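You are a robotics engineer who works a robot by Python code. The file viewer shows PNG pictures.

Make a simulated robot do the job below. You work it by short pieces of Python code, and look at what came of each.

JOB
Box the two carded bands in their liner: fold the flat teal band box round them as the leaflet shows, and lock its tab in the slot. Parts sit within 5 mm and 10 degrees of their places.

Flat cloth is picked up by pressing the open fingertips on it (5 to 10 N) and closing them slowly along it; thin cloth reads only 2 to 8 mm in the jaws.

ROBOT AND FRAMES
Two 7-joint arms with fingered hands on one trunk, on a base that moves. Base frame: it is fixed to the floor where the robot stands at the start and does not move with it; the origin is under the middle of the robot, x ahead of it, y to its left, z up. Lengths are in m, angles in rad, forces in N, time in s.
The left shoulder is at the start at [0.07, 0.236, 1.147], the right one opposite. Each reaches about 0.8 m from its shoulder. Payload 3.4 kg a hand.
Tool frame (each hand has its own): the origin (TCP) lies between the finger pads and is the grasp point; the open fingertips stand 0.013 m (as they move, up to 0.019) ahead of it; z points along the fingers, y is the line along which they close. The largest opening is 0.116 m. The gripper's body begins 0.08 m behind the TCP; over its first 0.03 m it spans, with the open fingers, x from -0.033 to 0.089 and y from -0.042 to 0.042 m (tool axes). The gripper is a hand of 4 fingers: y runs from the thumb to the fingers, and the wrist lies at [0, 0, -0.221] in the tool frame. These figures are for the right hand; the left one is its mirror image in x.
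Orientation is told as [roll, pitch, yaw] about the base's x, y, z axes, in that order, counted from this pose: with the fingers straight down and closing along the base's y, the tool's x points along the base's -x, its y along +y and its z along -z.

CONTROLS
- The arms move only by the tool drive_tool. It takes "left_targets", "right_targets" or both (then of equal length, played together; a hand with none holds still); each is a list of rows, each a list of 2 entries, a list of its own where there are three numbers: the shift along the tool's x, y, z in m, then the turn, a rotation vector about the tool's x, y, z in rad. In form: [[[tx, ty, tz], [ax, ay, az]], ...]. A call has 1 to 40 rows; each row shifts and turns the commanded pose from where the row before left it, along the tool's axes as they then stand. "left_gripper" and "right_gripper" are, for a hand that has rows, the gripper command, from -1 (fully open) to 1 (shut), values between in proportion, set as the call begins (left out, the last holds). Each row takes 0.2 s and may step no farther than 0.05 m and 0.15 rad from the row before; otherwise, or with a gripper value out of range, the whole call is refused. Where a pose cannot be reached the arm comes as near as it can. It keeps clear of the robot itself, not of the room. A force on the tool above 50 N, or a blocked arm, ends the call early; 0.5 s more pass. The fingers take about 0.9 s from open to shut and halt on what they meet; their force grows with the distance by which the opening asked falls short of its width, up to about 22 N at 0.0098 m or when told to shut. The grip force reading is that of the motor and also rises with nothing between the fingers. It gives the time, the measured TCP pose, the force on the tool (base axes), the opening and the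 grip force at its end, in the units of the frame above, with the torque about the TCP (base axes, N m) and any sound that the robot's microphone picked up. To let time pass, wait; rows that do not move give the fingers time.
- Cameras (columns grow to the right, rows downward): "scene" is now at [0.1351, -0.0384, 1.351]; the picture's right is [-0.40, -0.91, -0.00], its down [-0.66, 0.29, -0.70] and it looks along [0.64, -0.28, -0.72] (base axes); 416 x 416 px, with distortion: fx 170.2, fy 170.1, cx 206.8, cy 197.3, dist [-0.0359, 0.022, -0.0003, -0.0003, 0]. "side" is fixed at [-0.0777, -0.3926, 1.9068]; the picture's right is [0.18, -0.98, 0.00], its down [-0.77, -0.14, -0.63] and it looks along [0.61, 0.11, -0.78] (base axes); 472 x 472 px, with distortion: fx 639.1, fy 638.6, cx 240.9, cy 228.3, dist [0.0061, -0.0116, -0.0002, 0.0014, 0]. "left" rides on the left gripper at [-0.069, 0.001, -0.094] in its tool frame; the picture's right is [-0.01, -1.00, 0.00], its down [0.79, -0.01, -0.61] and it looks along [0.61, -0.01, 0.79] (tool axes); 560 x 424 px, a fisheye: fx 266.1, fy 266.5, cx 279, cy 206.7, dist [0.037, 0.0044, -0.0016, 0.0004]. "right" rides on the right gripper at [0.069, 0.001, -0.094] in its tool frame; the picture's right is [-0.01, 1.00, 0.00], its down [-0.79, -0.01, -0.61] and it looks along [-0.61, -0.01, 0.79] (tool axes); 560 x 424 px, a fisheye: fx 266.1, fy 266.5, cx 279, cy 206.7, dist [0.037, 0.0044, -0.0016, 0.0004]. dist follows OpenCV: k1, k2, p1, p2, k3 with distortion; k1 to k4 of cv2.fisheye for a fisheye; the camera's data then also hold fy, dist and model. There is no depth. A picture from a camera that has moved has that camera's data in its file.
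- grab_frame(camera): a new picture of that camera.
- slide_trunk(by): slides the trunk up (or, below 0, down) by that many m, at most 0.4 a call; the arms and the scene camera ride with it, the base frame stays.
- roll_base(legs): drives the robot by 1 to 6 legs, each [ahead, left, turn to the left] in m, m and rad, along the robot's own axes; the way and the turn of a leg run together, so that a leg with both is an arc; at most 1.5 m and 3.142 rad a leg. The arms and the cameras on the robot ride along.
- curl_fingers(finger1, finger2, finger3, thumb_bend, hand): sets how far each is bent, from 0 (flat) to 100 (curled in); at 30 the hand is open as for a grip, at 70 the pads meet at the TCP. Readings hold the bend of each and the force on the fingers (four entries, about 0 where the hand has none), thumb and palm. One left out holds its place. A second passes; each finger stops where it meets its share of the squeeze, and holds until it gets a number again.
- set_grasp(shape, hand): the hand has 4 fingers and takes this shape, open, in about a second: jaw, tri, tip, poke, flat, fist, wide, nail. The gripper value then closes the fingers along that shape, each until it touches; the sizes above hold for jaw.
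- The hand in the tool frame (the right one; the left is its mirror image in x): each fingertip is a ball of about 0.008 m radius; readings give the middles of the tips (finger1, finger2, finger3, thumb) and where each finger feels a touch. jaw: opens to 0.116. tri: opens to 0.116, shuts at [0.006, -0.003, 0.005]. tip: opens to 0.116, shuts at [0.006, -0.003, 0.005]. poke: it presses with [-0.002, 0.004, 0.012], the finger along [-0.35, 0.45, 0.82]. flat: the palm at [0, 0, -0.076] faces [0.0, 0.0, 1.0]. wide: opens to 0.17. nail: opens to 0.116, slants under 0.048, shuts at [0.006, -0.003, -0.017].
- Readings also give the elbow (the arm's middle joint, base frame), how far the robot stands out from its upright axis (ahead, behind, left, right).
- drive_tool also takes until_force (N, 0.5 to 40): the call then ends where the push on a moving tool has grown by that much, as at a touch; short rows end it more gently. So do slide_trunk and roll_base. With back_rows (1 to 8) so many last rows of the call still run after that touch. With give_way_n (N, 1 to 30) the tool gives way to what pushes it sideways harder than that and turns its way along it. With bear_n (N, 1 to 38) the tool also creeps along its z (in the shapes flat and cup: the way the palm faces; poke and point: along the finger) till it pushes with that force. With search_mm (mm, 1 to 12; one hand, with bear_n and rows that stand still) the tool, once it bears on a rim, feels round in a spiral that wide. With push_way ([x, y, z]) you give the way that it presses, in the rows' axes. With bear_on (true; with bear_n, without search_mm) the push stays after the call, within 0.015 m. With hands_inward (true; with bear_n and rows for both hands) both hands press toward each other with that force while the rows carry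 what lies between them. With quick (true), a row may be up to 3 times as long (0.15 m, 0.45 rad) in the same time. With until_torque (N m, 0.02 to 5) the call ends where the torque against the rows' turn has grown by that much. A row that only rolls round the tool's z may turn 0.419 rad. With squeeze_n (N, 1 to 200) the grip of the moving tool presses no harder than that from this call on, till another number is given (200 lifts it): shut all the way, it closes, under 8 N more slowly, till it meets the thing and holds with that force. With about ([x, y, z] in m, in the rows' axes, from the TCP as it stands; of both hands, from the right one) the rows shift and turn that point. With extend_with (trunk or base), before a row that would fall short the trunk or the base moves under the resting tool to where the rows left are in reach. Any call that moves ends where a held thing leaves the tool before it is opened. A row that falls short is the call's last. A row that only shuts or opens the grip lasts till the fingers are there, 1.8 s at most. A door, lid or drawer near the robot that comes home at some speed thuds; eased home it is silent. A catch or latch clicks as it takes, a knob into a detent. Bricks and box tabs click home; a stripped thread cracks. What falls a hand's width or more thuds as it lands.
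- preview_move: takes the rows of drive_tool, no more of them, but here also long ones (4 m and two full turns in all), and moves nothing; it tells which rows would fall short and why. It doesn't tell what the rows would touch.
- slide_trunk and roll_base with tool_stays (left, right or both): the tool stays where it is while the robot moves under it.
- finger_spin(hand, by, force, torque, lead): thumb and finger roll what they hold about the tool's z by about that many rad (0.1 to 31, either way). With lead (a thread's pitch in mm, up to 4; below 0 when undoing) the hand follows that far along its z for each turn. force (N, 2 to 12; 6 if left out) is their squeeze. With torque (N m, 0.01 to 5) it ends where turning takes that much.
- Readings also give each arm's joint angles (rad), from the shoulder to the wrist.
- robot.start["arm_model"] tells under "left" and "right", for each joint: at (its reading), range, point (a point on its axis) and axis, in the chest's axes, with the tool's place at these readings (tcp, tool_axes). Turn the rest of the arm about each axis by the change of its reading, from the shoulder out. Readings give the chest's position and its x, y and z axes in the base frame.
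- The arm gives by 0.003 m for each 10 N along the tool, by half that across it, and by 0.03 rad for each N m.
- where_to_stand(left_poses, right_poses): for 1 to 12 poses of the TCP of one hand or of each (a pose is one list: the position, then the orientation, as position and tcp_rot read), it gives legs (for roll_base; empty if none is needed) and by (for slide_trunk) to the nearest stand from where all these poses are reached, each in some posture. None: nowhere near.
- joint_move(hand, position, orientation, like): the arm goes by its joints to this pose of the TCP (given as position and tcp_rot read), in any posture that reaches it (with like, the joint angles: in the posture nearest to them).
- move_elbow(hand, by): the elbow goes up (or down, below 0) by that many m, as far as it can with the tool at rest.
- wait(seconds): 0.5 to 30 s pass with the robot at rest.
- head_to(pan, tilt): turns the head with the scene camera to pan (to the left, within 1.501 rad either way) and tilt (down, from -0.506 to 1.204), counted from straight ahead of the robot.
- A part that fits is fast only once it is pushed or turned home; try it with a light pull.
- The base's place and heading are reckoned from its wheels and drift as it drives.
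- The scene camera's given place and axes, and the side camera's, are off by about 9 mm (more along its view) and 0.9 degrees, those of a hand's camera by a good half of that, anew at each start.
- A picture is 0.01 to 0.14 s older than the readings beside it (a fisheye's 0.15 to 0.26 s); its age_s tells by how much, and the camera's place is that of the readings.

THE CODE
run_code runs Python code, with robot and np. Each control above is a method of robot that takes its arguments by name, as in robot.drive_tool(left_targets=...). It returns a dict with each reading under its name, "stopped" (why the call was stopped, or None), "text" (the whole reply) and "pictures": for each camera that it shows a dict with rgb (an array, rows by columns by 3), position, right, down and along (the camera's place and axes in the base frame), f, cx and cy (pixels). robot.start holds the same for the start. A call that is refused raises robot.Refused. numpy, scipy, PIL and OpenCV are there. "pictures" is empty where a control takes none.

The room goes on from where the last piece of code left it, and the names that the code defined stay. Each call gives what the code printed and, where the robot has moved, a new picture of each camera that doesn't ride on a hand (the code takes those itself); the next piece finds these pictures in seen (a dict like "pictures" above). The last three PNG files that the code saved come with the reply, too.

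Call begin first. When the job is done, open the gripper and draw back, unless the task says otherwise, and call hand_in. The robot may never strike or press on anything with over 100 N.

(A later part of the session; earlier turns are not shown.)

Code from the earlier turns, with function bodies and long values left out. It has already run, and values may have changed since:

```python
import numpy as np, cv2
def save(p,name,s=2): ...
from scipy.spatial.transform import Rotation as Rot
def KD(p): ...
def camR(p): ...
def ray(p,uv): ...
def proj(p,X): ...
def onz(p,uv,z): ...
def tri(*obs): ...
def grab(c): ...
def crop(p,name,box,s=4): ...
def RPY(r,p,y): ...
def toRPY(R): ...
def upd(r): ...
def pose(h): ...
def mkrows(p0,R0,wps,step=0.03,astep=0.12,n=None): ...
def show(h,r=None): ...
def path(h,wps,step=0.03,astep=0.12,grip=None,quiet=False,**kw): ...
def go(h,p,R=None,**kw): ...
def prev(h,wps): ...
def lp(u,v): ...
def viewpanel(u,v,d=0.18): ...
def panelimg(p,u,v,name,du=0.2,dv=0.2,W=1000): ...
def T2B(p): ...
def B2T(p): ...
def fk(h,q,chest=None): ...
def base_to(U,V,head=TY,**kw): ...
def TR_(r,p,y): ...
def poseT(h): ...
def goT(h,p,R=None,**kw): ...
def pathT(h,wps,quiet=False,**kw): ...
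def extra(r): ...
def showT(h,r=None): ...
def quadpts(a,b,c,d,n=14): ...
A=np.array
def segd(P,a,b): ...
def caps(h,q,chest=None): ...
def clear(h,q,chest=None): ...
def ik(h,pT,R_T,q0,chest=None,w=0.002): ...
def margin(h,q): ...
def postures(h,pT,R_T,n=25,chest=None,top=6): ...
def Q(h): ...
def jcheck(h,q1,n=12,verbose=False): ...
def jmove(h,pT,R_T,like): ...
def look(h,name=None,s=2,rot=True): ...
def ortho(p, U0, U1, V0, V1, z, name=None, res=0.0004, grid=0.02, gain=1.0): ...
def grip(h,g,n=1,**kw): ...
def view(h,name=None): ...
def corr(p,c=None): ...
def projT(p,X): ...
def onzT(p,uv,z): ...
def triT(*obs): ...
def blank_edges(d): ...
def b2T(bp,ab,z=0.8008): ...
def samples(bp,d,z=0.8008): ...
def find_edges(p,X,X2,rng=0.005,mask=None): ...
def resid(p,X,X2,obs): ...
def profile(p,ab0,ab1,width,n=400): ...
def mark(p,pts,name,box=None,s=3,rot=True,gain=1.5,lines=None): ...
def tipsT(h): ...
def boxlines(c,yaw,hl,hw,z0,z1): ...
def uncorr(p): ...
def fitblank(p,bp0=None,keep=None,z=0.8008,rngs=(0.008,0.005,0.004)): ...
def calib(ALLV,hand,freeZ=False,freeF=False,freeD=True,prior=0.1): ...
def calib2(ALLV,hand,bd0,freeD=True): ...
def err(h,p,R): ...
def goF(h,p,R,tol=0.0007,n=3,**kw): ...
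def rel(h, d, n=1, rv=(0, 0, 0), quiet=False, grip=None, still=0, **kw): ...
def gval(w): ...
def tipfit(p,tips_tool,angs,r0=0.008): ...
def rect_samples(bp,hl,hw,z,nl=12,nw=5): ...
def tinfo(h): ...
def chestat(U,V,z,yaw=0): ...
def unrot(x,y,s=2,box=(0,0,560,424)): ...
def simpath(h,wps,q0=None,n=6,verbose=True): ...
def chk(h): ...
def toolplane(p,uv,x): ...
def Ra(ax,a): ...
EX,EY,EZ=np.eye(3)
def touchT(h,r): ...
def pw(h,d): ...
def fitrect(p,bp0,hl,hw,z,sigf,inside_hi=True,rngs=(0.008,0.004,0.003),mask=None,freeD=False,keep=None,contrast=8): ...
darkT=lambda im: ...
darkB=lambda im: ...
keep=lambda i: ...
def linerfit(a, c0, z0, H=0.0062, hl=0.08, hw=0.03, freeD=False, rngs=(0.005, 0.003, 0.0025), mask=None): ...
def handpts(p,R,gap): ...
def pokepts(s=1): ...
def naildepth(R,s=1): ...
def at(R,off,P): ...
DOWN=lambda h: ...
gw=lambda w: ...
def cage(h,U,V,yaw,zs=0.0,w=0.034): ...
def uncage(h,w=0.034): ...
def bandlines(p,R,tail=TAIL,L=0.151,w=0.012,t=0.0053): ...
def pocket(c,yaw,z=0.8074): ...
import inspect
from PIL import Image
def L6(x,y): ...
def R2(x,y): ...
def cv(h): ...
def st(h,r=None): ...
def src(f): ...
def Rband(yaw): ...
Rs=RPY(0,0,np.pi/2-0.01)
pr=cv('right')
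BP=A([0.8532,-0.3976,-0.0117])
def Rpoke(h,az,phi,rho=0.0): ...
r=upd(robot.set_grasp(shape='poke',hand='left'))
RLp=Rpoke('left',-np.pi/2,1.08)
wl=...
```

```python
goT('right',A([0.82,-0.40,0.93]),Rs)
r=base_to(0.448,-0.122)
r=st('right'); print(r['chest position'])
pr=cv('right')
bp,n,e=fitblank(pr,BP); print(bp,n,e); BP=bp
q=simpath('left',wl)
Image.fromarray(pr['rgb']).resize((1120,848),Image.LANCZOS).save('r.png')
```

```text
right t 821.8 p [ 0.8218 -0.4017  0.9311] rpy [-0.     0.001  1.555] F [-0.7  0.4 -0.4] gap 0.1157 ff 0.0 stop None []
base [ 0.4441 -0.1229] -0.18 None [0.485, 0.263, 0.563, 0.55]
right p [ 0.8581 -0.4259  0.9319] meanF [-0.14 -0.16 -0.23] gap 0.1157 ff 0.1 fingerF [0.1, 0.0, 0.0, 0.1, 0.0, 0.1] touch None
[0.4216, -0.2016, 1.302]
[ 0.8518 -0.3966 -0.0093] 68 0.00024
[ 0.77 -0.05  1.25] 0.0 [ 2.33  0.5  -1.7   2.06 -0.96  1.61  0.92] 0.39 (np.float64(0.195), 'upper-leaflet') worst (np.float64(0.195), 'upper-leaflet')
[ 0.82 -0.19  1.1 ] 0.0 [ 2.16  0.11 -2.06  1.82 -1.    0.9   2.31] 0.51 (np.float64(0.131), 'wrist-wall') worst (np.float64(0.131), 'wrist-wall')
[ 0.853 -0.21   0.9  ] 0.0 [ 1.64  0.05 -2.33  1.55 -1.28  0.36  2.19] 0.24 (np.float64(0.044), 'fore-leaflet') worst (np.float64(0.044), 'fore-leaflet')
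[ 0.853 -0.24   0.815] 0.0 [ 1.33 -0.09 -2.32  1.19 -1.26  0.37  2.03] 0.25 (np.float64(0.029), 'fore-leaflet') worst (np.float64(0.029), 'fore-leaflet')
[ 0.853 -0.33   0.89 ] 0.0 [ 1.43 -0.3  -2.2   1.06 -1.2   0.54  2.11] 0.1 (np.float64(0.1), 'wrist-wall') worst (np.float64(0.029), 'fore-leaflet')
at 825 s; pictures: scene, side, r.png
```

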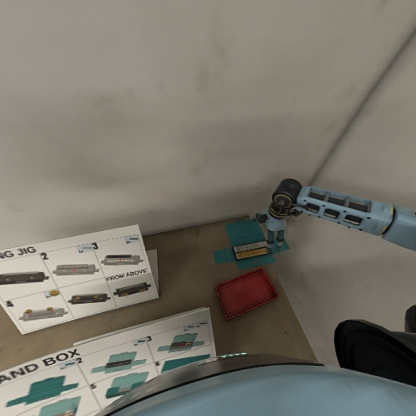

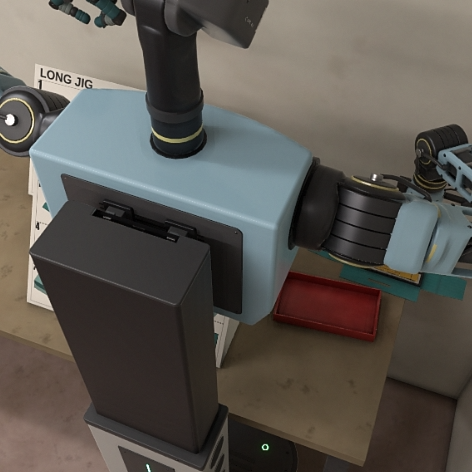

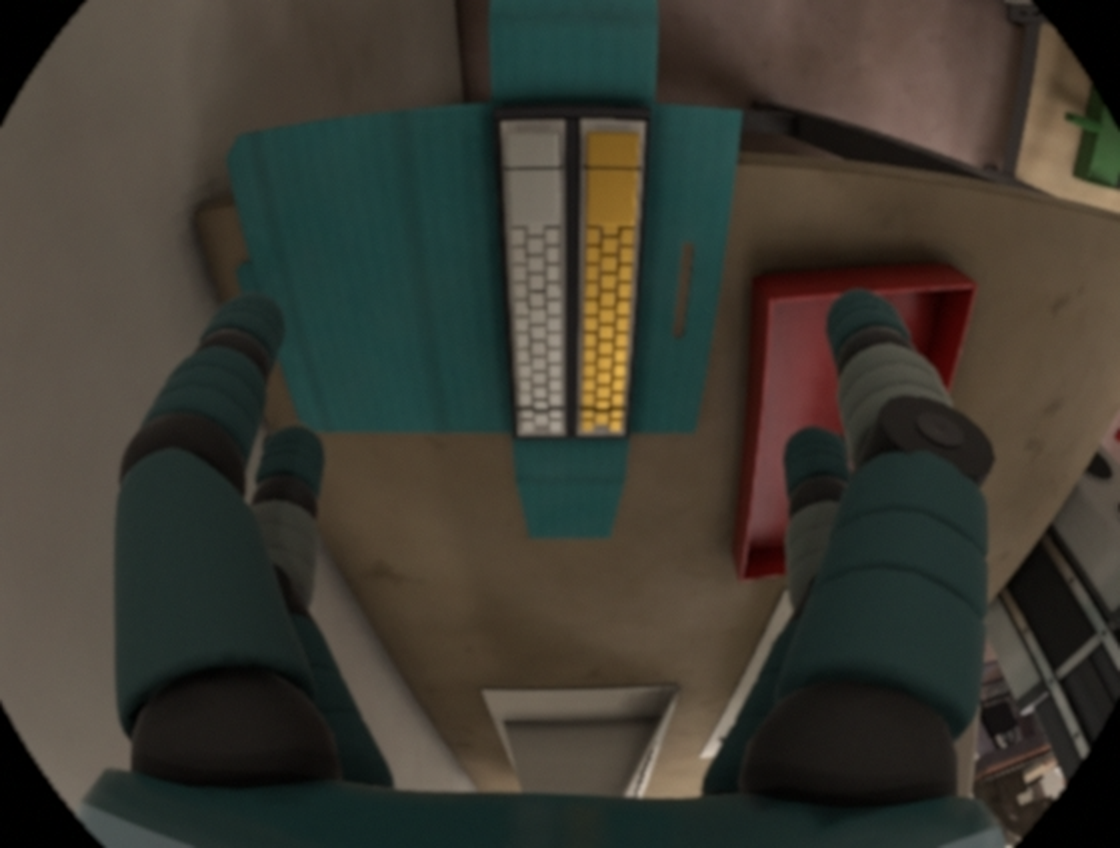

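```python
def press4(b,a=0.016,F=5,yaw=None):
    P=b2T(BP,A([[a,b]]))[0]
    R=RPY(0,0,np.pi/2+BP[2])
    goT('right',A([P[0],P[1],0.835]),R,grip=-1,quiet=True)
    goF('right',A([P[0],P[1],0.821]),R,step=0.005)
    rel('right',(0,0,-0.010),8,until_force=2,quiet=True)
    return grip('right',-1,4,bear_n=F)
print(b2T(BP,A([[0.016,0.052]])))
press4(0.052)
rel('right',(0,-0.027,0),7,bear_n=5)
rel('right',(0,0.001,0.02),4)
goT('right',A([0.865,-0.45,0.875]),Rs)
r=st('right'); pr=cv('right')
bp,n,e=fitblank(pr,BP+A([0,-0.025,0])); print(bp,n,e); BP=bp
ortho(pr,0.74,1.04,-0.56,-0.22,0.8008,'o.png',res=0.00035,gain=1.4)
for az in (-1.75,-np.pi/2,-1.35):
  for rho in (-0.4,0,0.4):
    Rr=Rpoke('left',az,1.08,rho)
    q1,e=ik('left',A([0.853,-0.245,0.812]),Rr,A([1.33,-0.09,-2.32,1.19,-1.26,0.37,2.03]))
    print(round(az,2),rho,np.round(q1,2),round(e,4),clear('left',q1),np.round(Rr[:,2],2))
```

```text
[[ 0.8683 -0.3448  0.8008]]
right t 829.2 p [ 0.8671 -0.3453  0.8199] rpy [-0.003  0.003  1.557] F [-0.6 -0.2  0.8] gap 0.1157 ff 0.1 stop None []
right t 833.0 p [ 0.8691 -0.3453  0.8136] rpy [-0.001  0.003  1.557] F [ 0.1 -0.9  6. ] gap 0.1155 ff 0.0 stop None ['left_mean force: [0.22, -0.06, -0.04]', 'right_mean force: [0.63, -0.33, 3.04]', 'right_touch: [[0.0195, 0.0674, 0.0124], [-0.0193, 0.066, 0.0109], [-0.0187, -0.0661, 0.0114], [0.0192, -0.0653, 0.0113]]']
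right t 834.8 p [ 0.8674 -0.3691  0.812 ] rpy [-0.001  0.002  1.557] F [-0.5  2.8  5.1] gap 0.1154 ff 0.1 stop None ['right_touch: [[0.0188, 0.0659, 0.0113], [-0.0193, 0.0664, 0.0113], [-0.0195, -0.0658, 0.0116], [0.0173, -0.0654, 0.0116]]']
right t 836.0 p [ 0.8686 -0.3705  0.8302] rpy [-0.004  0.003  1.557] F [ 0.7  0.5 -0.4] gap 0.1152 ff 0.1 stop None []
right t 837.4 p [ 0.8648 -0.4517  0.8754] rpy [-0.005  0.003  1.567] F [-0.4 -0.2 -0.2] gap 0.1151 ff 0.0 stop None []
right p [ 0.8646 -0.4515  0.8754] meanF [ 0.31 -0.24  0.27] gap 0.1151 ff 0.1 fingerF [0.0, 0.1, 0.0, 0.0, 0.0, 0.0] touch None
[ 0.8533 -0.4217 -0.0009] 64 0.0003
-1.75 -0.4 [ 1.07 -0.22 -2.01  0.57 -0.93  0.94  1.52] 0.0001 (np.float64(0.02), 'fore-leaflet') [-0.3  -0.43 -0.85]
-1.75 0 [ 1.22 -0.08 -2.17  1.04 -1.17  0.54  1.63] 0.0 (np.float64(0.022), 'fore-leaflet') [-0.08 -0.45 -0.89]
-1.75 0.4 [ 1.28 -0.03 -2.27  1.28 -1.99  0.3   2.17] 0.0001 (np.float64(0.032), 'fore-leaflet') [ 0.13 -0.51 -0.85]
-1.57 -0.4 [ 1.12 -0.11 -2.05  0.82 -0.96  0.75  1.78] 0.0 (np.float64(0.009), 'fore-leaflet') [-0.22 -0.48 -0.85]
-1.57 0 [ 1.31 -0.11 -2.3   1.14 -1.25  0.38  2.  ] 0.0 (np.float64(0.031), 'fore-leaflet') [ 0.   -0.46 -0.89]
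-1.57 0.4 [ 1.16  0.04 -2.11  1.33 -2.34  0.49  2.48] 0.0001 (np.float64(0.04), 'fore-leaflet') [ 0.22 -0.48 -0.85]
-1.35 -0.4 [ 1.19 -0.05 -2.15  1.02 -1.02  0.52  2.12] 0.0 (np.float64(0.009), 'fore-leaflet') [-0.11 -0.51 -0.85]
-1.35 0 [ 1.39 -0.17 -2.43  1.24 -1.62  0.27  2.71] 0.0001 (np.float64(0.047), 'fore-leaflet') [ 0.1  -0.44 -0.89]
-1.35 0.4 [ 1.1   0.03 -2.06  1.37 -2.55  0.65  2.81] 0.0001 (np.float64(0.04), 'cam-table') [ 0.32 -0.42 -0.85]
at 838 s; pictures: scene, side, o.png
```

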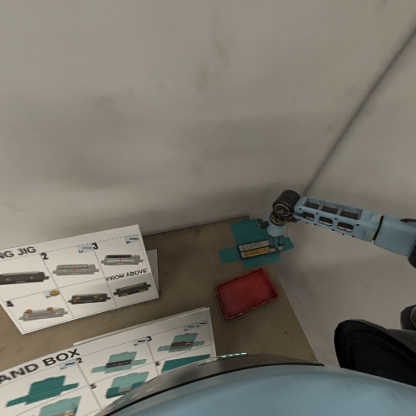

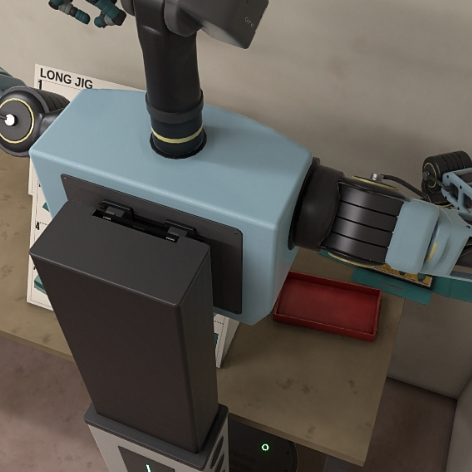

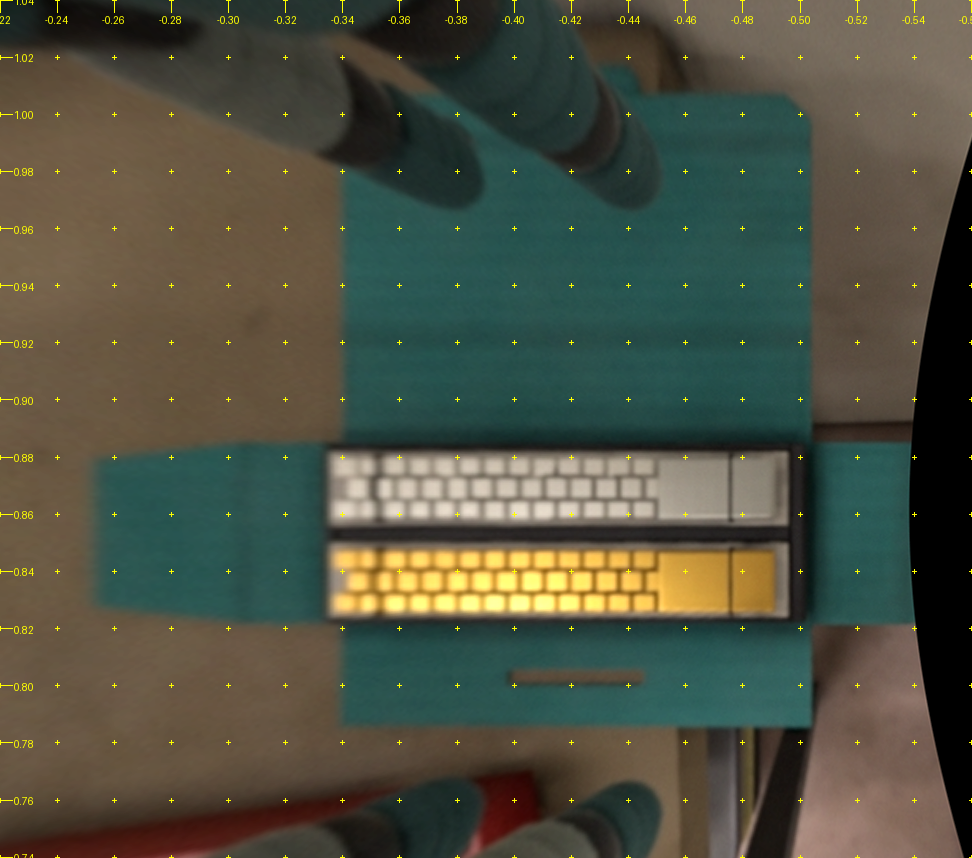

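```python
PKL=A([-0.0032,0.0018,0.006])
RLp=Rpoke('left',-1.48,0.98,0.15)
print(poseT('left')[0])
pathT('left',[(A([0.78,-0.05,1.28]),RPY(0,-0.15,1.0)),(A([0.82,-0.20,1.13]),Rpoke('left',-1.48,0.8,0.15))],step=0.035,astep=0.12,until_force=6); chk('left')
goT('left',A([0.853,-0.235,0.98]),RLp,step=0.03,until_force=5); chk('left')
goT('left',A([0.853,-0.235,0.89]),RLp,step=0.02,until_force=4); chk('left')
pl=cv('left')
Image.fromarray(pl['rgb']).resize((1120,848),Image.LANCZOS).save('l.png')
```

```text
[0.7597 0.1446 1.3161]
left t 855.5 p [ 0.821  -0.1993  1.1302] rpy [0.082 0.198 2.463] F [-0.4 -0.1  0.6] gap 0.0001 ff 0.1 stop None []
   q [ 2.28  0.1  -2.03  1.87 -1.02  0.9   2.37] (np.float64(0.156), 'wrist-wall')
left t 862.7 p [ 0.8502 -0.2362  0.9798] rpy [0.219 0.323 2.495] F [-0.5 -0.4  0.1] gap 0.0001 ff 0.1 stop None []
   q [ 1.98 -0.11 -2.33  1.71 -1.34  0.41  2.53] (np.float64(0.129), 'cam-leaflet')
left t 867.6 p [ 0.8551 -0.2339  0.8916] rpy [0.218 0.324 2.503] F [-0.3  0.2  0.6] gap 0.0001 ff 0.1 stop None []
   q [ 1.64 -0.08 -2.3   1.54 -1.69  0.48  2.63] (np.float64(0.082), 'fore-leaflet')
at 868 s; pictures: scene, side, l.png
```

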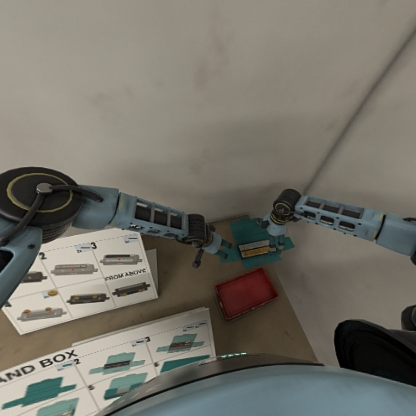

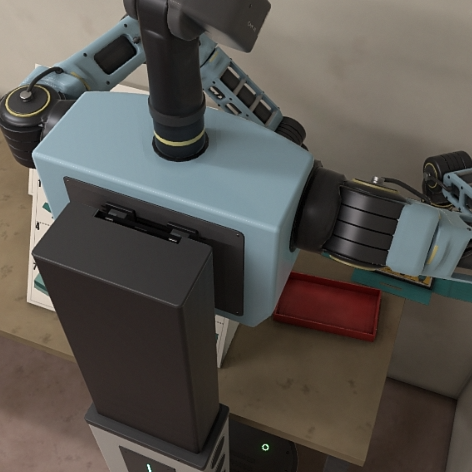

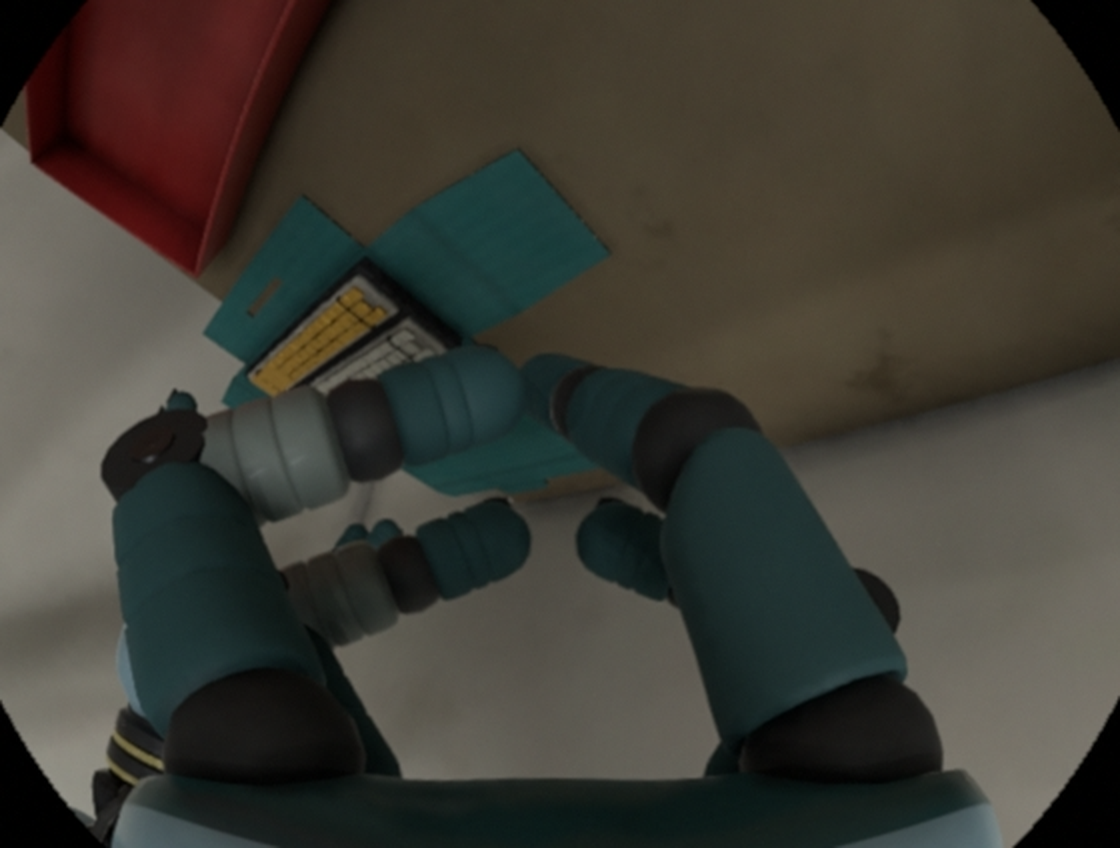

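```python
goF('left',at(RLp,PKL,(0.853,-0.238,0.818)),RLp,step=0.01,until_force=3); chk('left')
press4(-0.049,F=4)
print(np.round(tipsT('right'),4))
rel('right',(0,-0.0012,-0.0018),6,rv=(0.11,0,0),bear_n=4,still=2)
r=st('right'); print(np.round(tipsT('right'),4))
pl=cv('left'); pr=cv('right')
Image.fromarray(pl['rgb']).resize((1120,848),Image.LANCZOS).save('l.png')
Image.fromarray(pr['rgb']).resize((1120,848),Image.LANCZOS).save('r.png')
```

```text
left t 873.4 p [ 0.8554 -0.2358  0.8238] rpy [0.216 0.319 2.503] F [ 0.8 -0.4 -0.4] gap 0.0001 ff 0.1 stop None []
   q [ 1.31 -0.03 -2.17  1.33 -1.88  0.58  2.5 ] (np.float64(0.046), 'fore-leaflet')
right t 877.6 p [ 0.869  -0.4718  0.8208] rpy [ 0.01  -0.006  1.575] F [1.4 0.4 0. ] gap 0.1151 ff 0.1 stop None []
right t 880.3 p [ 0.8694 -0.4708  0.8125] rpy [ 0.005 -0.004  1.579] F [-0.9  1.1  2.7] gap 0.1157 ff 0.0 stop None ['left_mean force: [0.1, -0.05, -0.18]', 'right_mean force: [-0.06, 0.21, 3.21]', 'right_touch: [-, [-0.0188, 0.066, 0.012], [-0.0194, -0.0662, 0.0107], [0.019, -0.0664, 0.0126]]']
[[ 0.804  -0.4897  0.8075]
 [ 0.8032 -0.452   0.8089]
 [ 0.9346 -0.4514  0.8085]
 [ 0.9358 -0.4897  0.8071]]
right t 882.6 p [ 0.8694 -0.4716  0.8112] rpy [-0.001 -0.106  1.577] F [ 0.4 -0.8  2.8] gap 0.115 ff 0.0 stop None ['left_mean force: [-0.09, 0.33, 0.02]', 'right_mean force: [0.19, -0.12, 2.82]', 'right_touch: [[0.0186, 0.066, 0.0119], [-0.0187, 0.0659, 0.0119], [-0.0197, -0.0671, 0.0123], [0.0196, -0.0665, 0.0122]]']
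right p [ 0.8695 -0.4715  0.8114] meanF [ 1.22 -0.32  3.38] gap 0.1157 ff 0.1 fingerF [1.1, 1.0, 0.3, 0.0, 0.6, 0.0] touch [[0.0182, 0.0662, 0.0124], [-0.0191, 0.0658, 0.0117], [-0.0198, -0.0661, 0.0113], [0.0188, -0.0656, 0.0124]]
[[ 0.8041 -0.4896  0.8043]
 [ 0.8028 -0.4523  0.8084]
 [ 0.9358 -0.452   0.8096]
 [ 0.9359 -0.4899  0.8041]]
at 884 s; pictures: scene, side, l.png, r.png
```

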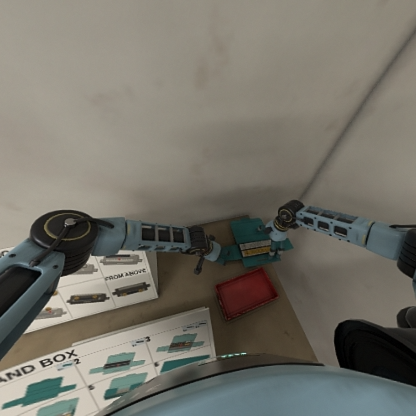

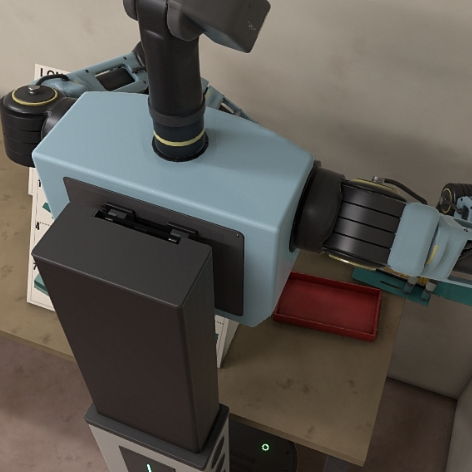

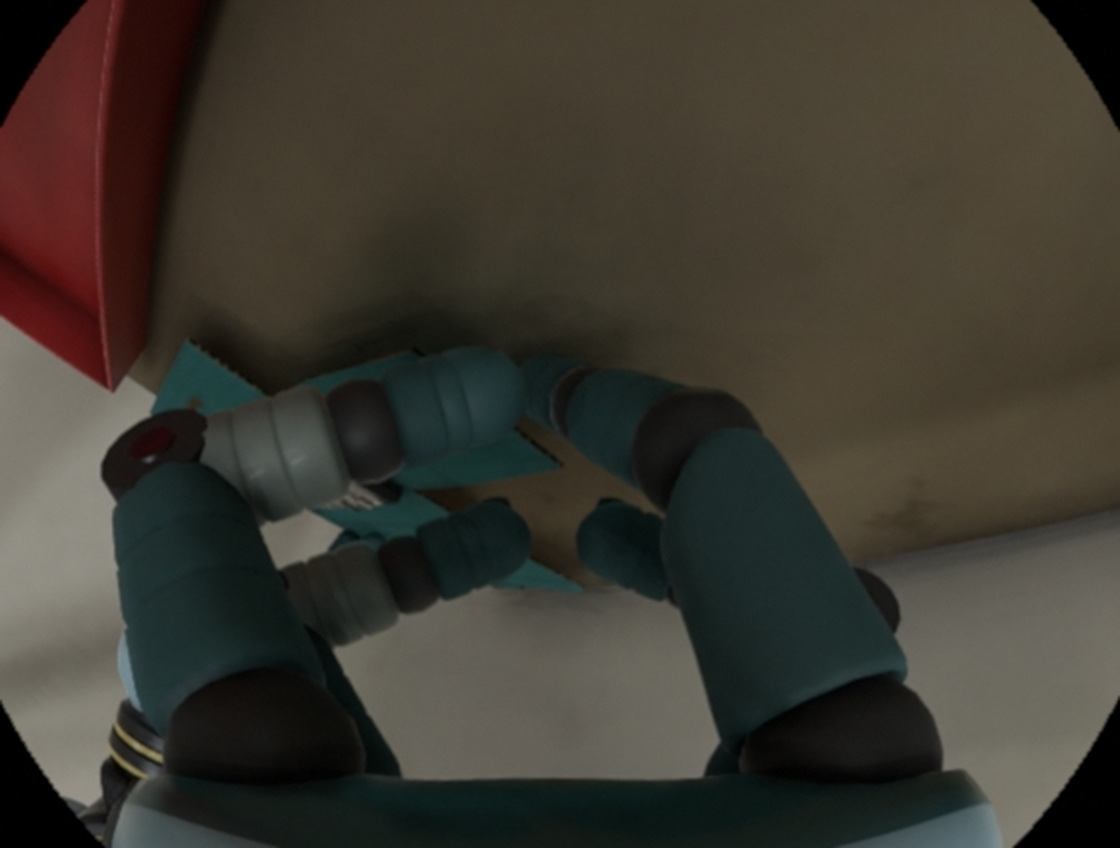

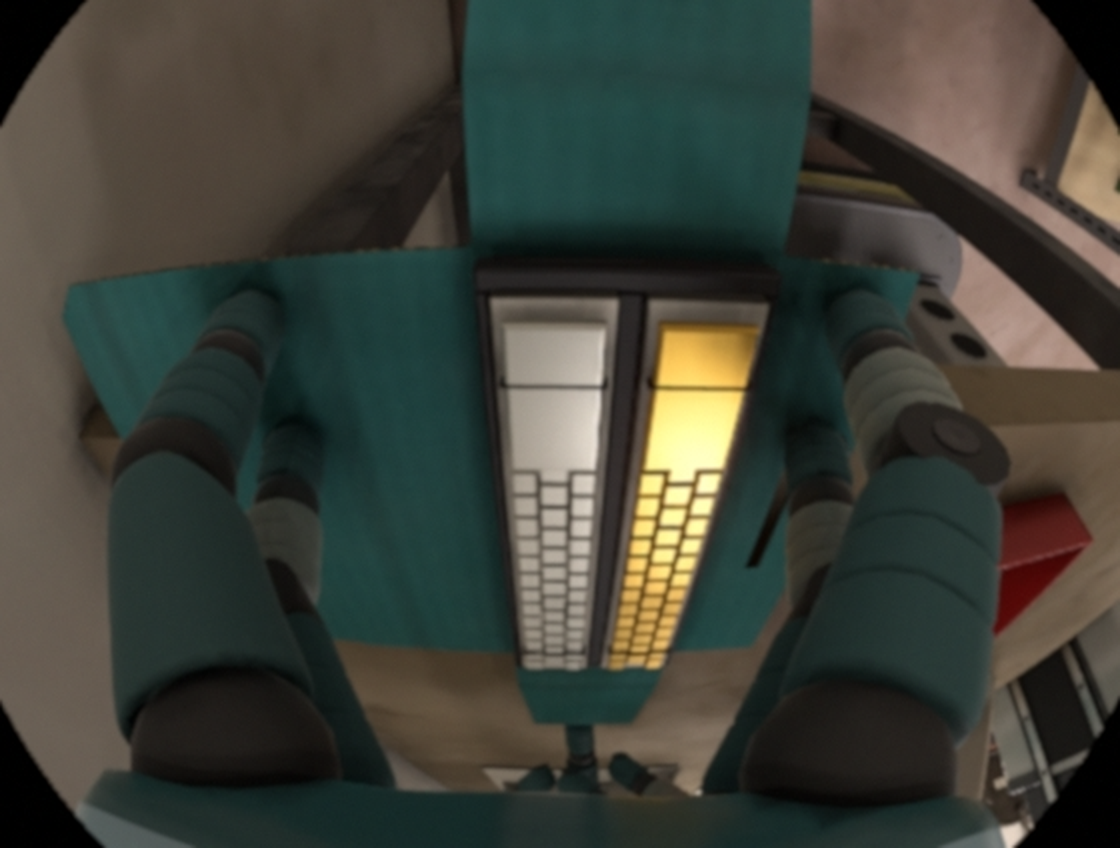

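```python
def X2(x,y,s=2): return ((x+0.5)/s-0.5,(y+0.5)/s-0.5)
print(triT((pl,X2(563,465)),(pr,X2(534,722))), triT((pl,X2(414,349)),(pr,X2(634,722))))
print('front wall corner',triT((pl,X2(190,339)),(pr,X2(757,645))))
print(np.round(tipsT('left'),4))
```

```text
(array([ 0.8811, -0.2547,  0.82  ]), [0.0005, 0.0005]) (array([ 0.8287, -0.2546,  0.8204]), [0.0012, 0.0012])
front wall corner (array([ 0.7872, -0.341 ,  0.812 ]), [0.0018, 0.0018])
[[ 0.8302 -0.2265  0.8398]
 [ 0.8588 -0.2492  0.852 ]
 [ 0.8758 -0.2307  0.847 ]
 [ 0.8545 -0.2388  0.8186]]
at 884 s; pictures: none, as the robot has not moved
```

```python
rel('right',(0,-0.0003,-0.0005),2,rv=(0.03,0,0),bear_n=4,still=1)
goF('left',at(RLp,PKL,(0.854,-0.240,0.812)),RLp,step=0.003,until_force=2)
goT('left',at(RLp,PKL,(0.854,-0.260,0.812)),RLp,step=0.003,until_force=2)
print(np.round(tipsT('left'),4))
rel('left',(0,0,0.006),3)
r=st('left')
rel('right',(0,0.0015,0.0023),7,rv=(-0.14,0,0),bear_n=4,still=2)
r=st('left'); r=st('right'); print(np.round(tipsT('left'),4))
pl=cv('left'); pr=cv('right')
Image.fromarray(pl['rgb']).resize((1120,848),Image.LANCZOS).save('l.png')
Image.fromarray(pr['rgb']).resize((1120,848),Image.LANCZOS).save('r.png')
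```

```text
right t 885.3 p [ 0.8699 -0.4719  0.8109] rpy [ 0.003 -0.139  1.577] F [ 0.1 -0.9  2.1] gap 0.1153 ff 0.1 stop None ['right_touch: [[0.019, 0.0657, 0.0117], -, [-0.0197, -0.065, 0.0119], [0.0183, -0.0658, 0.0111]]']
left t 888.7 p [ 0.8567 -0.2387  0.8192] rpy [0.219 0.326 2.504] F [-0.7 -0.7  1.1] gap 0.0001 ff 0.0 stop None ['right_touch: [[0.0189, 0.0654, 0.0123], [-0.0191, 0.0666, 0.0119], -, [0.0188, -0.0662, 0.0123]]']
left t 890.8 p [ 0.8566 -0.2577  0.818 ] rpy [0.214 0.319 2.495] F [ 0.1  0.  -0.2] gap 0.0001 ff 0.0 stop None ['right_touch: [[0.019, 0.0661, 0.0126], [-0.0193, 0.066, 0.0121], [-0.019, -0.0666, 0.0121], [0.0192, -0.0654, 0.0118]]']
[[ 0.8317 -0.2482  0.8337]
 [ 0.8601 -0.2711  0.846 ]
 [ 0.8773 -0.2527  0.841 ]
 [ 0.8559 -0.2606  0.8126]]
left t 891.7 p [ 0.8569 -0.2576  0.8255] rpy [0.213 0.317 2.495] F [ 0.4  0.4 -0.2] gap 0.0001 ff 0.0 stop None ['right_touch: [[0.0183, 0.0664, 0.0116], [-0.0193, 0.0655, 0.0116], [-0.0183, -0.065, 0.0126], [0.0193, -0.0672, 0.0122]]']
left p [ 0.857  -0.2575  0.8257] meanF [ 0.31 -0.21 -0.1 ] gap 0.0001 ff 0.1 fingerF [0.0, 0.0, 0.0, 0.0, 0.1, 0.0] touch None
right t 894.5 p [ 0.8709 -0.4696  0.8128] rpy [ 0.005 -0.006  1.572] F [-0.3  0.   4.4] gap 0.1158 ff 0.0 stop None ['left_mean force: [-0.1, 0.13, -0.13]', 'right_mean force: [-0.09, -0.75, 5.87]', 'right_touch: [-, [-0.0189, 0.0661, 0.0116], [-0.0193, -0.0664, 0.0113], -]']
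left p [ 0.857  -0.2572  0.826 ] meanF [-0.2   0.1  -0.64] gap 0.0001 ff 0.0 fingerF [0.0, 0.0, 0.1, 0.1, 0.1, 0.0] touch None
right p [ 0.8708 -0.4696  0.8124] meanF [ 0.1  -0.56  3.92] gap 0.1147 ff 0.1 fingerF [0.1, 1.6, 1.2, 0.1, 0.6, 0.1] touch [None, [-0.0188, 0.0654, 0.0115], [-0.0182, -0.0657, 0.0106], [0.0186, -0.0661, 0.0126]]
[[ 0.8321 -0.2477  0.8416]
 [ 0.8605 -0.2707  0.8539]
 [ 0.8776 -0.2523  0.8489]
 [ 0.8563 -0.2601  0.8205]]
at 897 s; pictures: scene, side, l.png, r.png
```

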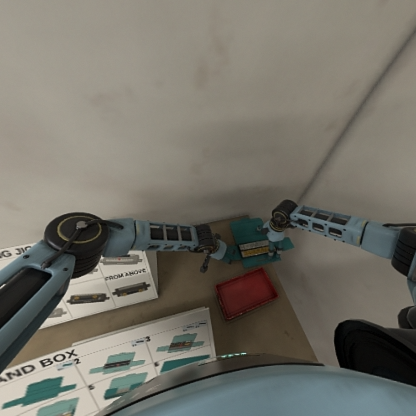

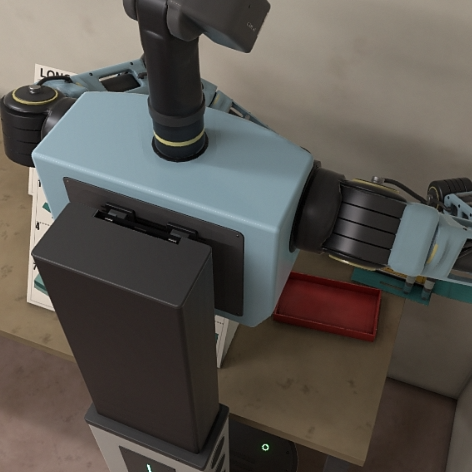

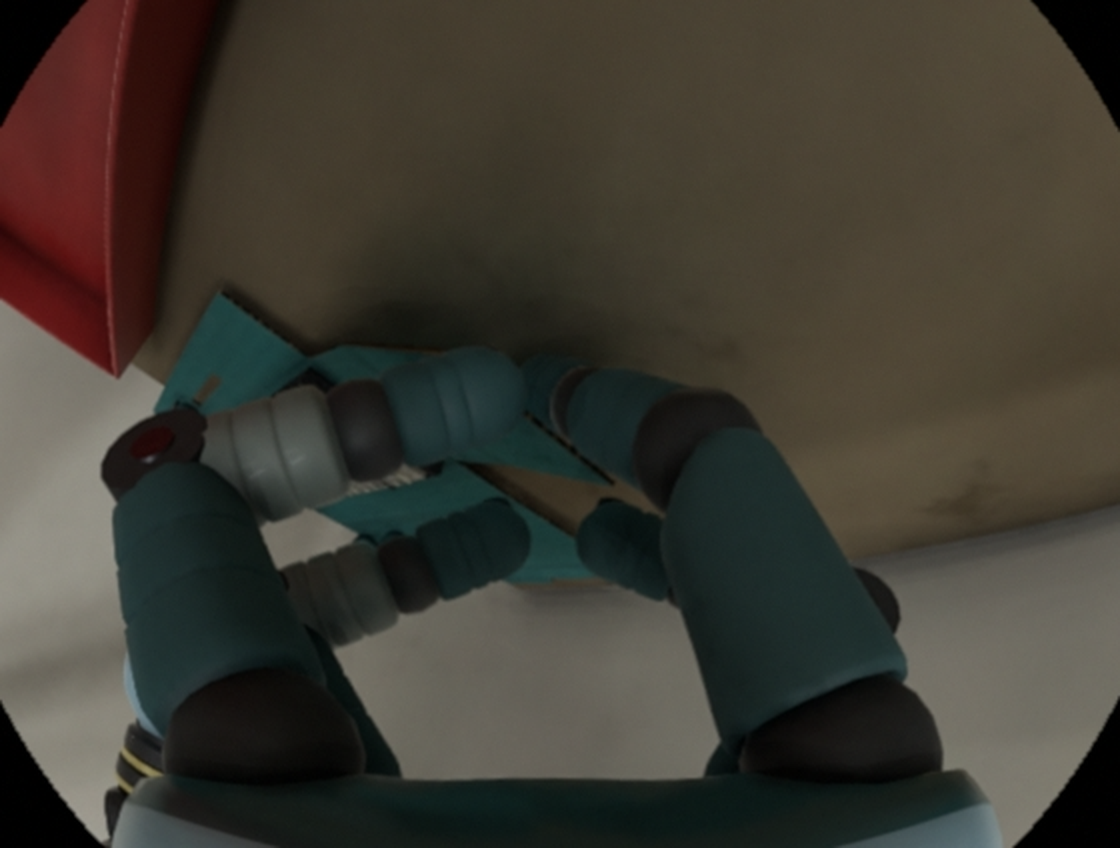

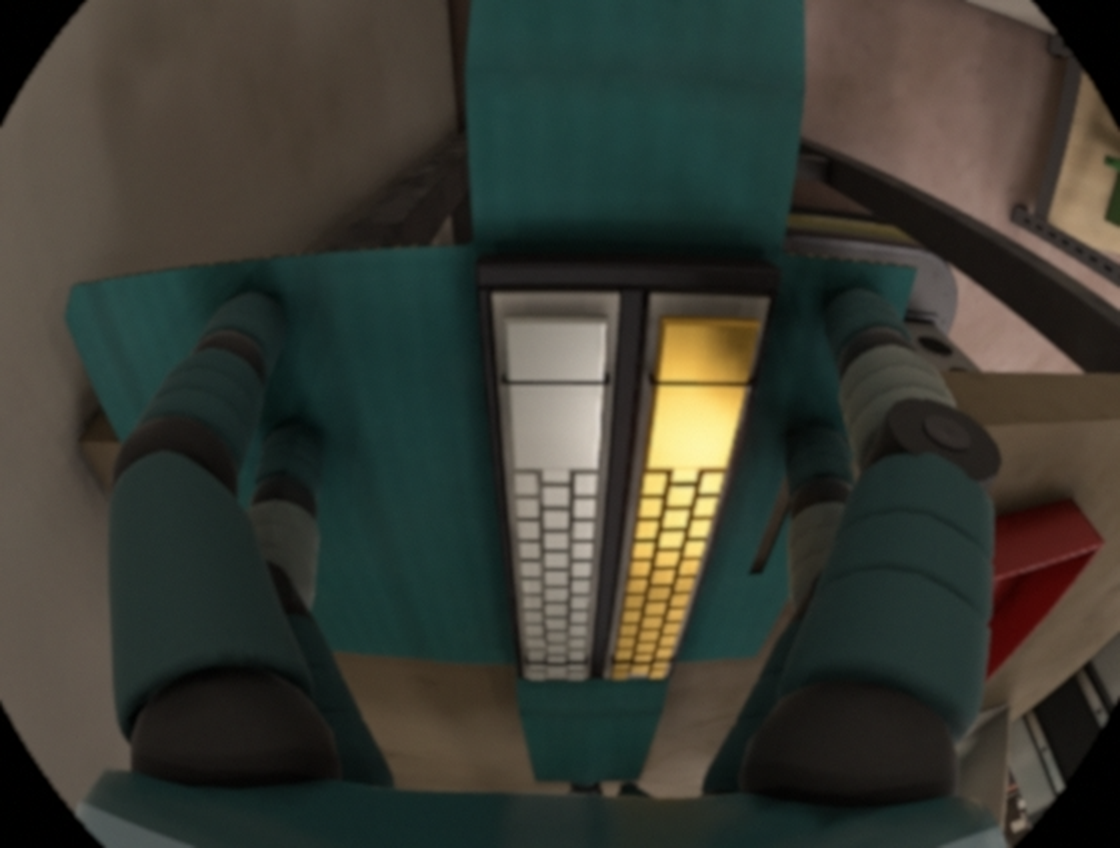

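```python
print('tip back',triT((pl,X2(612,483)),(pr,X2(537,780))))
print('front wall corner',triT((pl,X2(223,291)),(pr,X2(757,657))))
print('floor corner front',triT((pl,X2(306,357)),(pr,X2(673,660))))
print('flap crease front',triT((pl,X2(343,347)),(pr,X2(662,714))))
print(projT(pl,A([[0.7863,-0.3397,0.801]]))*2, projT(pl,A([[0.7863,-0.3397,0.806]]))*2)
```

```text
tip back (array([ 0.8791, -0.2564,  0.8317]), [0.0002, 0.0002])
front wall corner (array([ 0.7876, -0.3372,  0.8042]), [0.0017, 0.0017])
floor corner front (array([ 0.8223, -0.3385,  0.8039]), [0.0001, 0.0001])
flap crease front (array([ 0.8229, -0.304 ,  0.8142]), [0.0004, 0.0004])
[[217.2828 283.0079]] [[208.4106 294.6327]]
at 897 s; pictures: none, as the robot has not moved
```

```python
rel('right',(0,0,0.02),4)
Rh=Ra(EX,0.42)@RPY(0,0,np.pi/2)
OFFR=A([0.019,0,0.005])
goT('right',at(Rh,OFFR,(0.869,-0.432,0.83)),Rh,step=0.01,astep=0.08)
goF('right',at(Rh,OFFR,(0.869,-0.432,0.817)),Rh,step=0.004)
rel('right',(0,0,-0.012),8,until_force=2.5)
r=grip('right',-1,4,bear_n=6,bear_on=True,push_way=DOWN('right'))
print(np.round(tipsT('right'),4))
r=st('left')
pl=cv('left'); pr=cv('right')
Image.fromarray(pl['rgb']).resize((1120,848),Image.LANCZOS).save('l.png')
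Image.fromarray(pr['rgb']).resize((1120,848),Image.LANCZOS).save('r.png')
```

```text
right t 898.0 p [ 0.87   -0.4702  0.8307] rpy [ 0.005 -0.004  1.572] F [ 0.2 -0.4 -0.1] gap 0.1161 ff 0.0 stop None []
right t 899.8 p [ 0.867  -0.4169  0.8442] rpy [ 0.002 -0.414  1.574] F [ 0.4  0.7 -0.7] gap 0.1161 ff 0.1 stop None []
right t 903.0 p [ 0.8685 -0.4154  0.8283] rpy [-0.001 -0.423  1.577] F [ 0.8 -0.1 -0.2] gap 0.1161 ff 0.0 stop None []
right t 905.1 p [ 0.8688 -0.4135  0.8211] rpy [-0.001 -0.421  1.577] F [0.  0.4 1.1] gap 0.1147 ff 0.1 stop stopped in row 8 (right hand): the force on the tool changed by as much as was asked; the commanded pose now lies on the row's line, as far along as the tool got ['right_touch: [[0.0218, 0.0673, 0.0113], -, -, -]', "stopped in row 8 (right hand): the force on the tool changed by as much as was asked; the commanded pose now lies on the row's line, as far along as the tool got"]
right t 906.3 p [ 0.8691 -0.4143  0.82  ] rpy [-0.003 -0.418  1.574] F [-0.4  1.   5.3] gap 0.1152 ff 0.0 stop None ['left_mean force: [-0.01, 0.38, -0.15]', 'right_mean force: [0.04, 0.64, 4.83]', 'right_still pressing with: 6', 'right_touch: [[0.0226, 0.0725, 0.0095], -, -, [0.0212, -0.0701, 0.0102]]']
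[[ 0.8019 -0.4297  0.8083]
 [ 0.8029 -0.396   0.8223]
 [ 0.9352 -0.3952  0.8228]
 [ 0.9347 -0.4291  0.8082]]
left p [ 0.857 -0.257  0.826] meanF [-0.15 -0.19 -0.09] gap 0.0001 ff 0.0 fingerF [0.0, 0.1, 0.0, 0.0, 0.3, 0.1] touch None
at 908 s; pictures: scene, side, l.png, r.png
```

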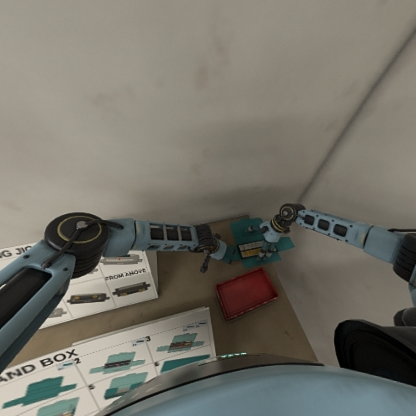

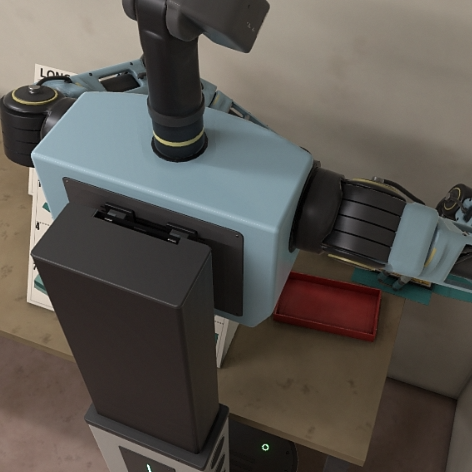

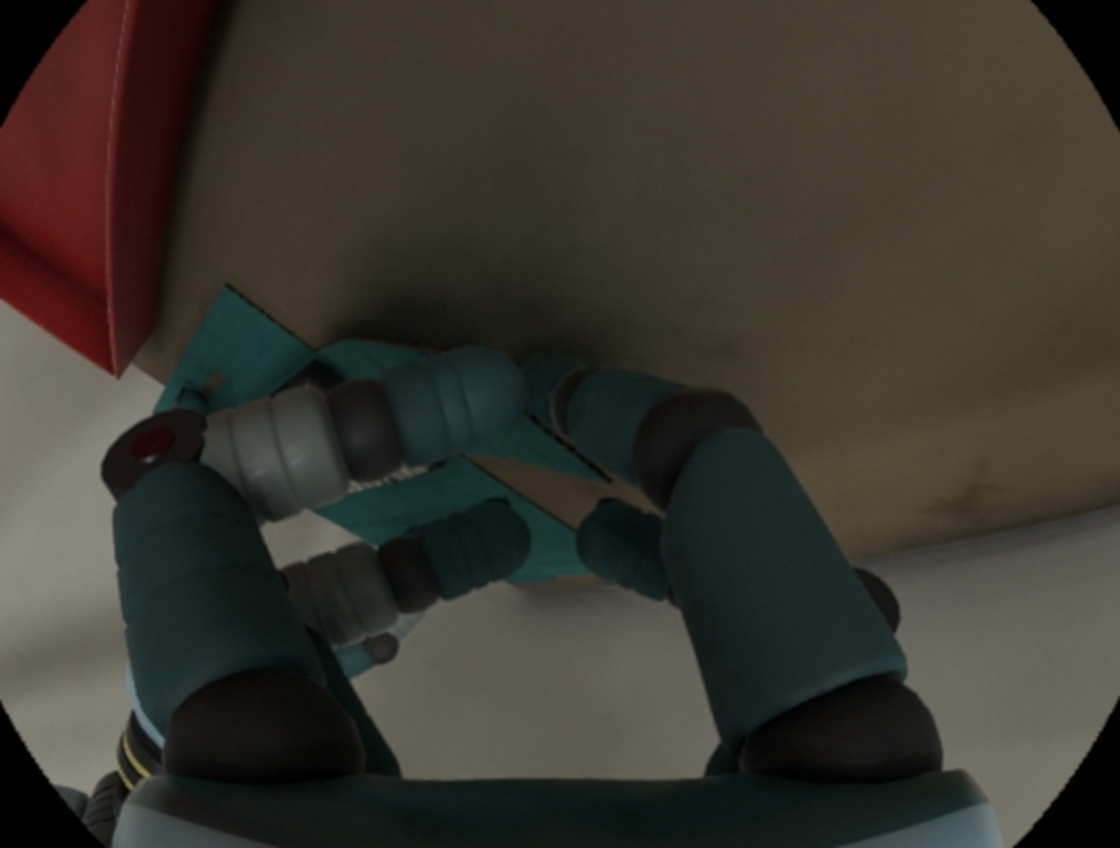

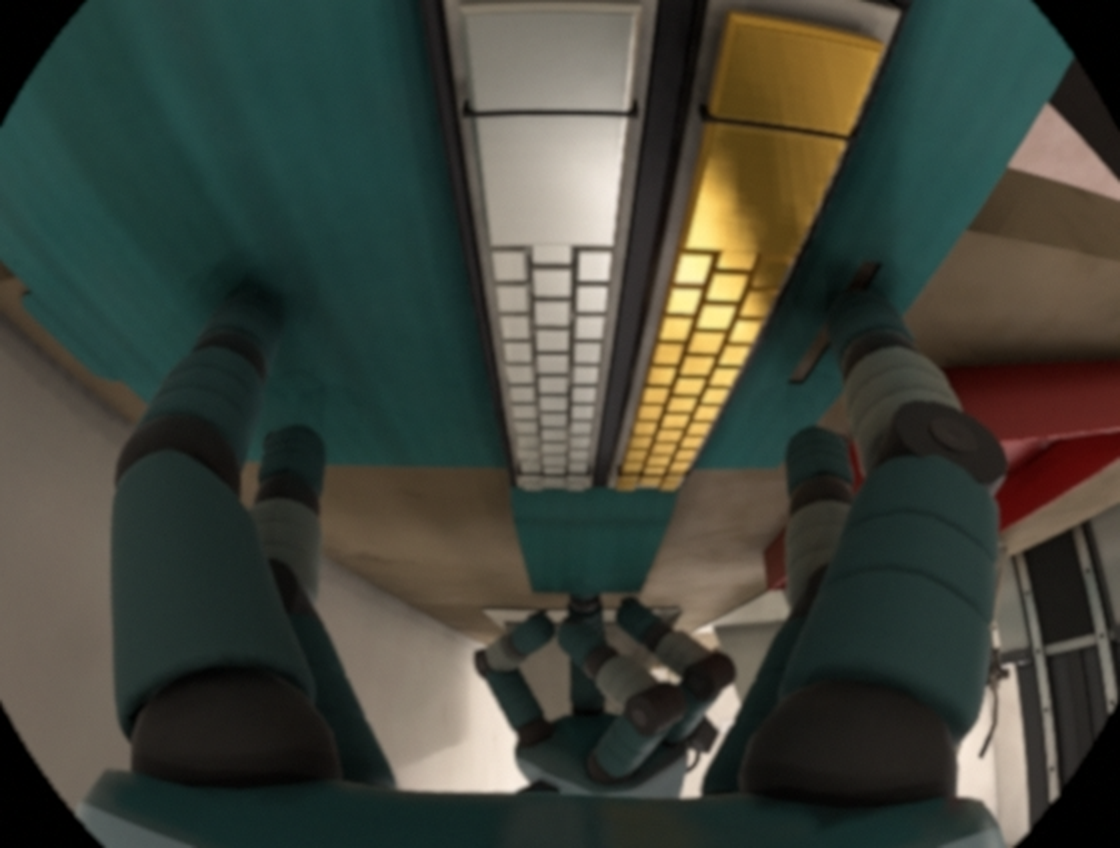

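```python
HL=A([-0.3385,0.801])
def arcL(th,s,U=0.854,R=None):
    R=RLp if R is None else R
    c=HL+s*A([np.cos(th),np.sin(th)])+0.0086*A([np.sin(th),-np.cos(th)])
    return (at(R,PKL,(U,c[0],c[1])),R)
pathT('left',[arcL(np.radians(t),s) for t,s in [(28,0.080),(36,0.079),(45,0.078),(55,0.076),(65,0.074)]],step=0.004,until_force=4)
r=st('left'); print(np.round(tipsT('left'),4)); chk('left')
pl=cv('left'); pr=cv('right')
Image.fromarray(pl['rgb']).resize((1120,848),Image.LANCZOS).save('l.png')
Image.fromarray(pr['rgb']).resize((1120,848),Image.LANCZOS).save('r.png')
```

```text
left t 912.5 p [ 0.8551 -0.2996  0.8696] rpy [0.215 0.319 2.495] F [-0.8  0.7  0.7] gap 0.0001 ff 0.0 stop None ['left_touch: [-, -, -, [0.0039, 0.0058, 0.0055]]', 'right_still pressing with: 6', 'right_touch: [[0.0223, 0.0721, 0.0105], -, -, [0.0229, -0.0702, 0.0096]]']
left p [ 0.8549 -0.2997  0.8697] meanF [0.03 0.55 0.03] gap 0.0001 ff 0.2 fingerF [0.1, 0.0, 0.1, 0.1, 0.2, 0.0] touch [None, None, None, [0.004, 0.0049, 0.0058]]
[[ 0.83   -0.2901  0.8855]
 [ 0.8584 -0.313   0.8977]
 [ 0.8755 -0.2947  0.8927]
 [ 0.8552 -0.3013  0.8638]]
   q [ 1.34 -0.18 -2.06  1.23 -1.78  0.71  2.45] (np.float64(0.089), 'fore-leaflet')
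at 914 s; pictures: scene, side, l.png, r.png
```

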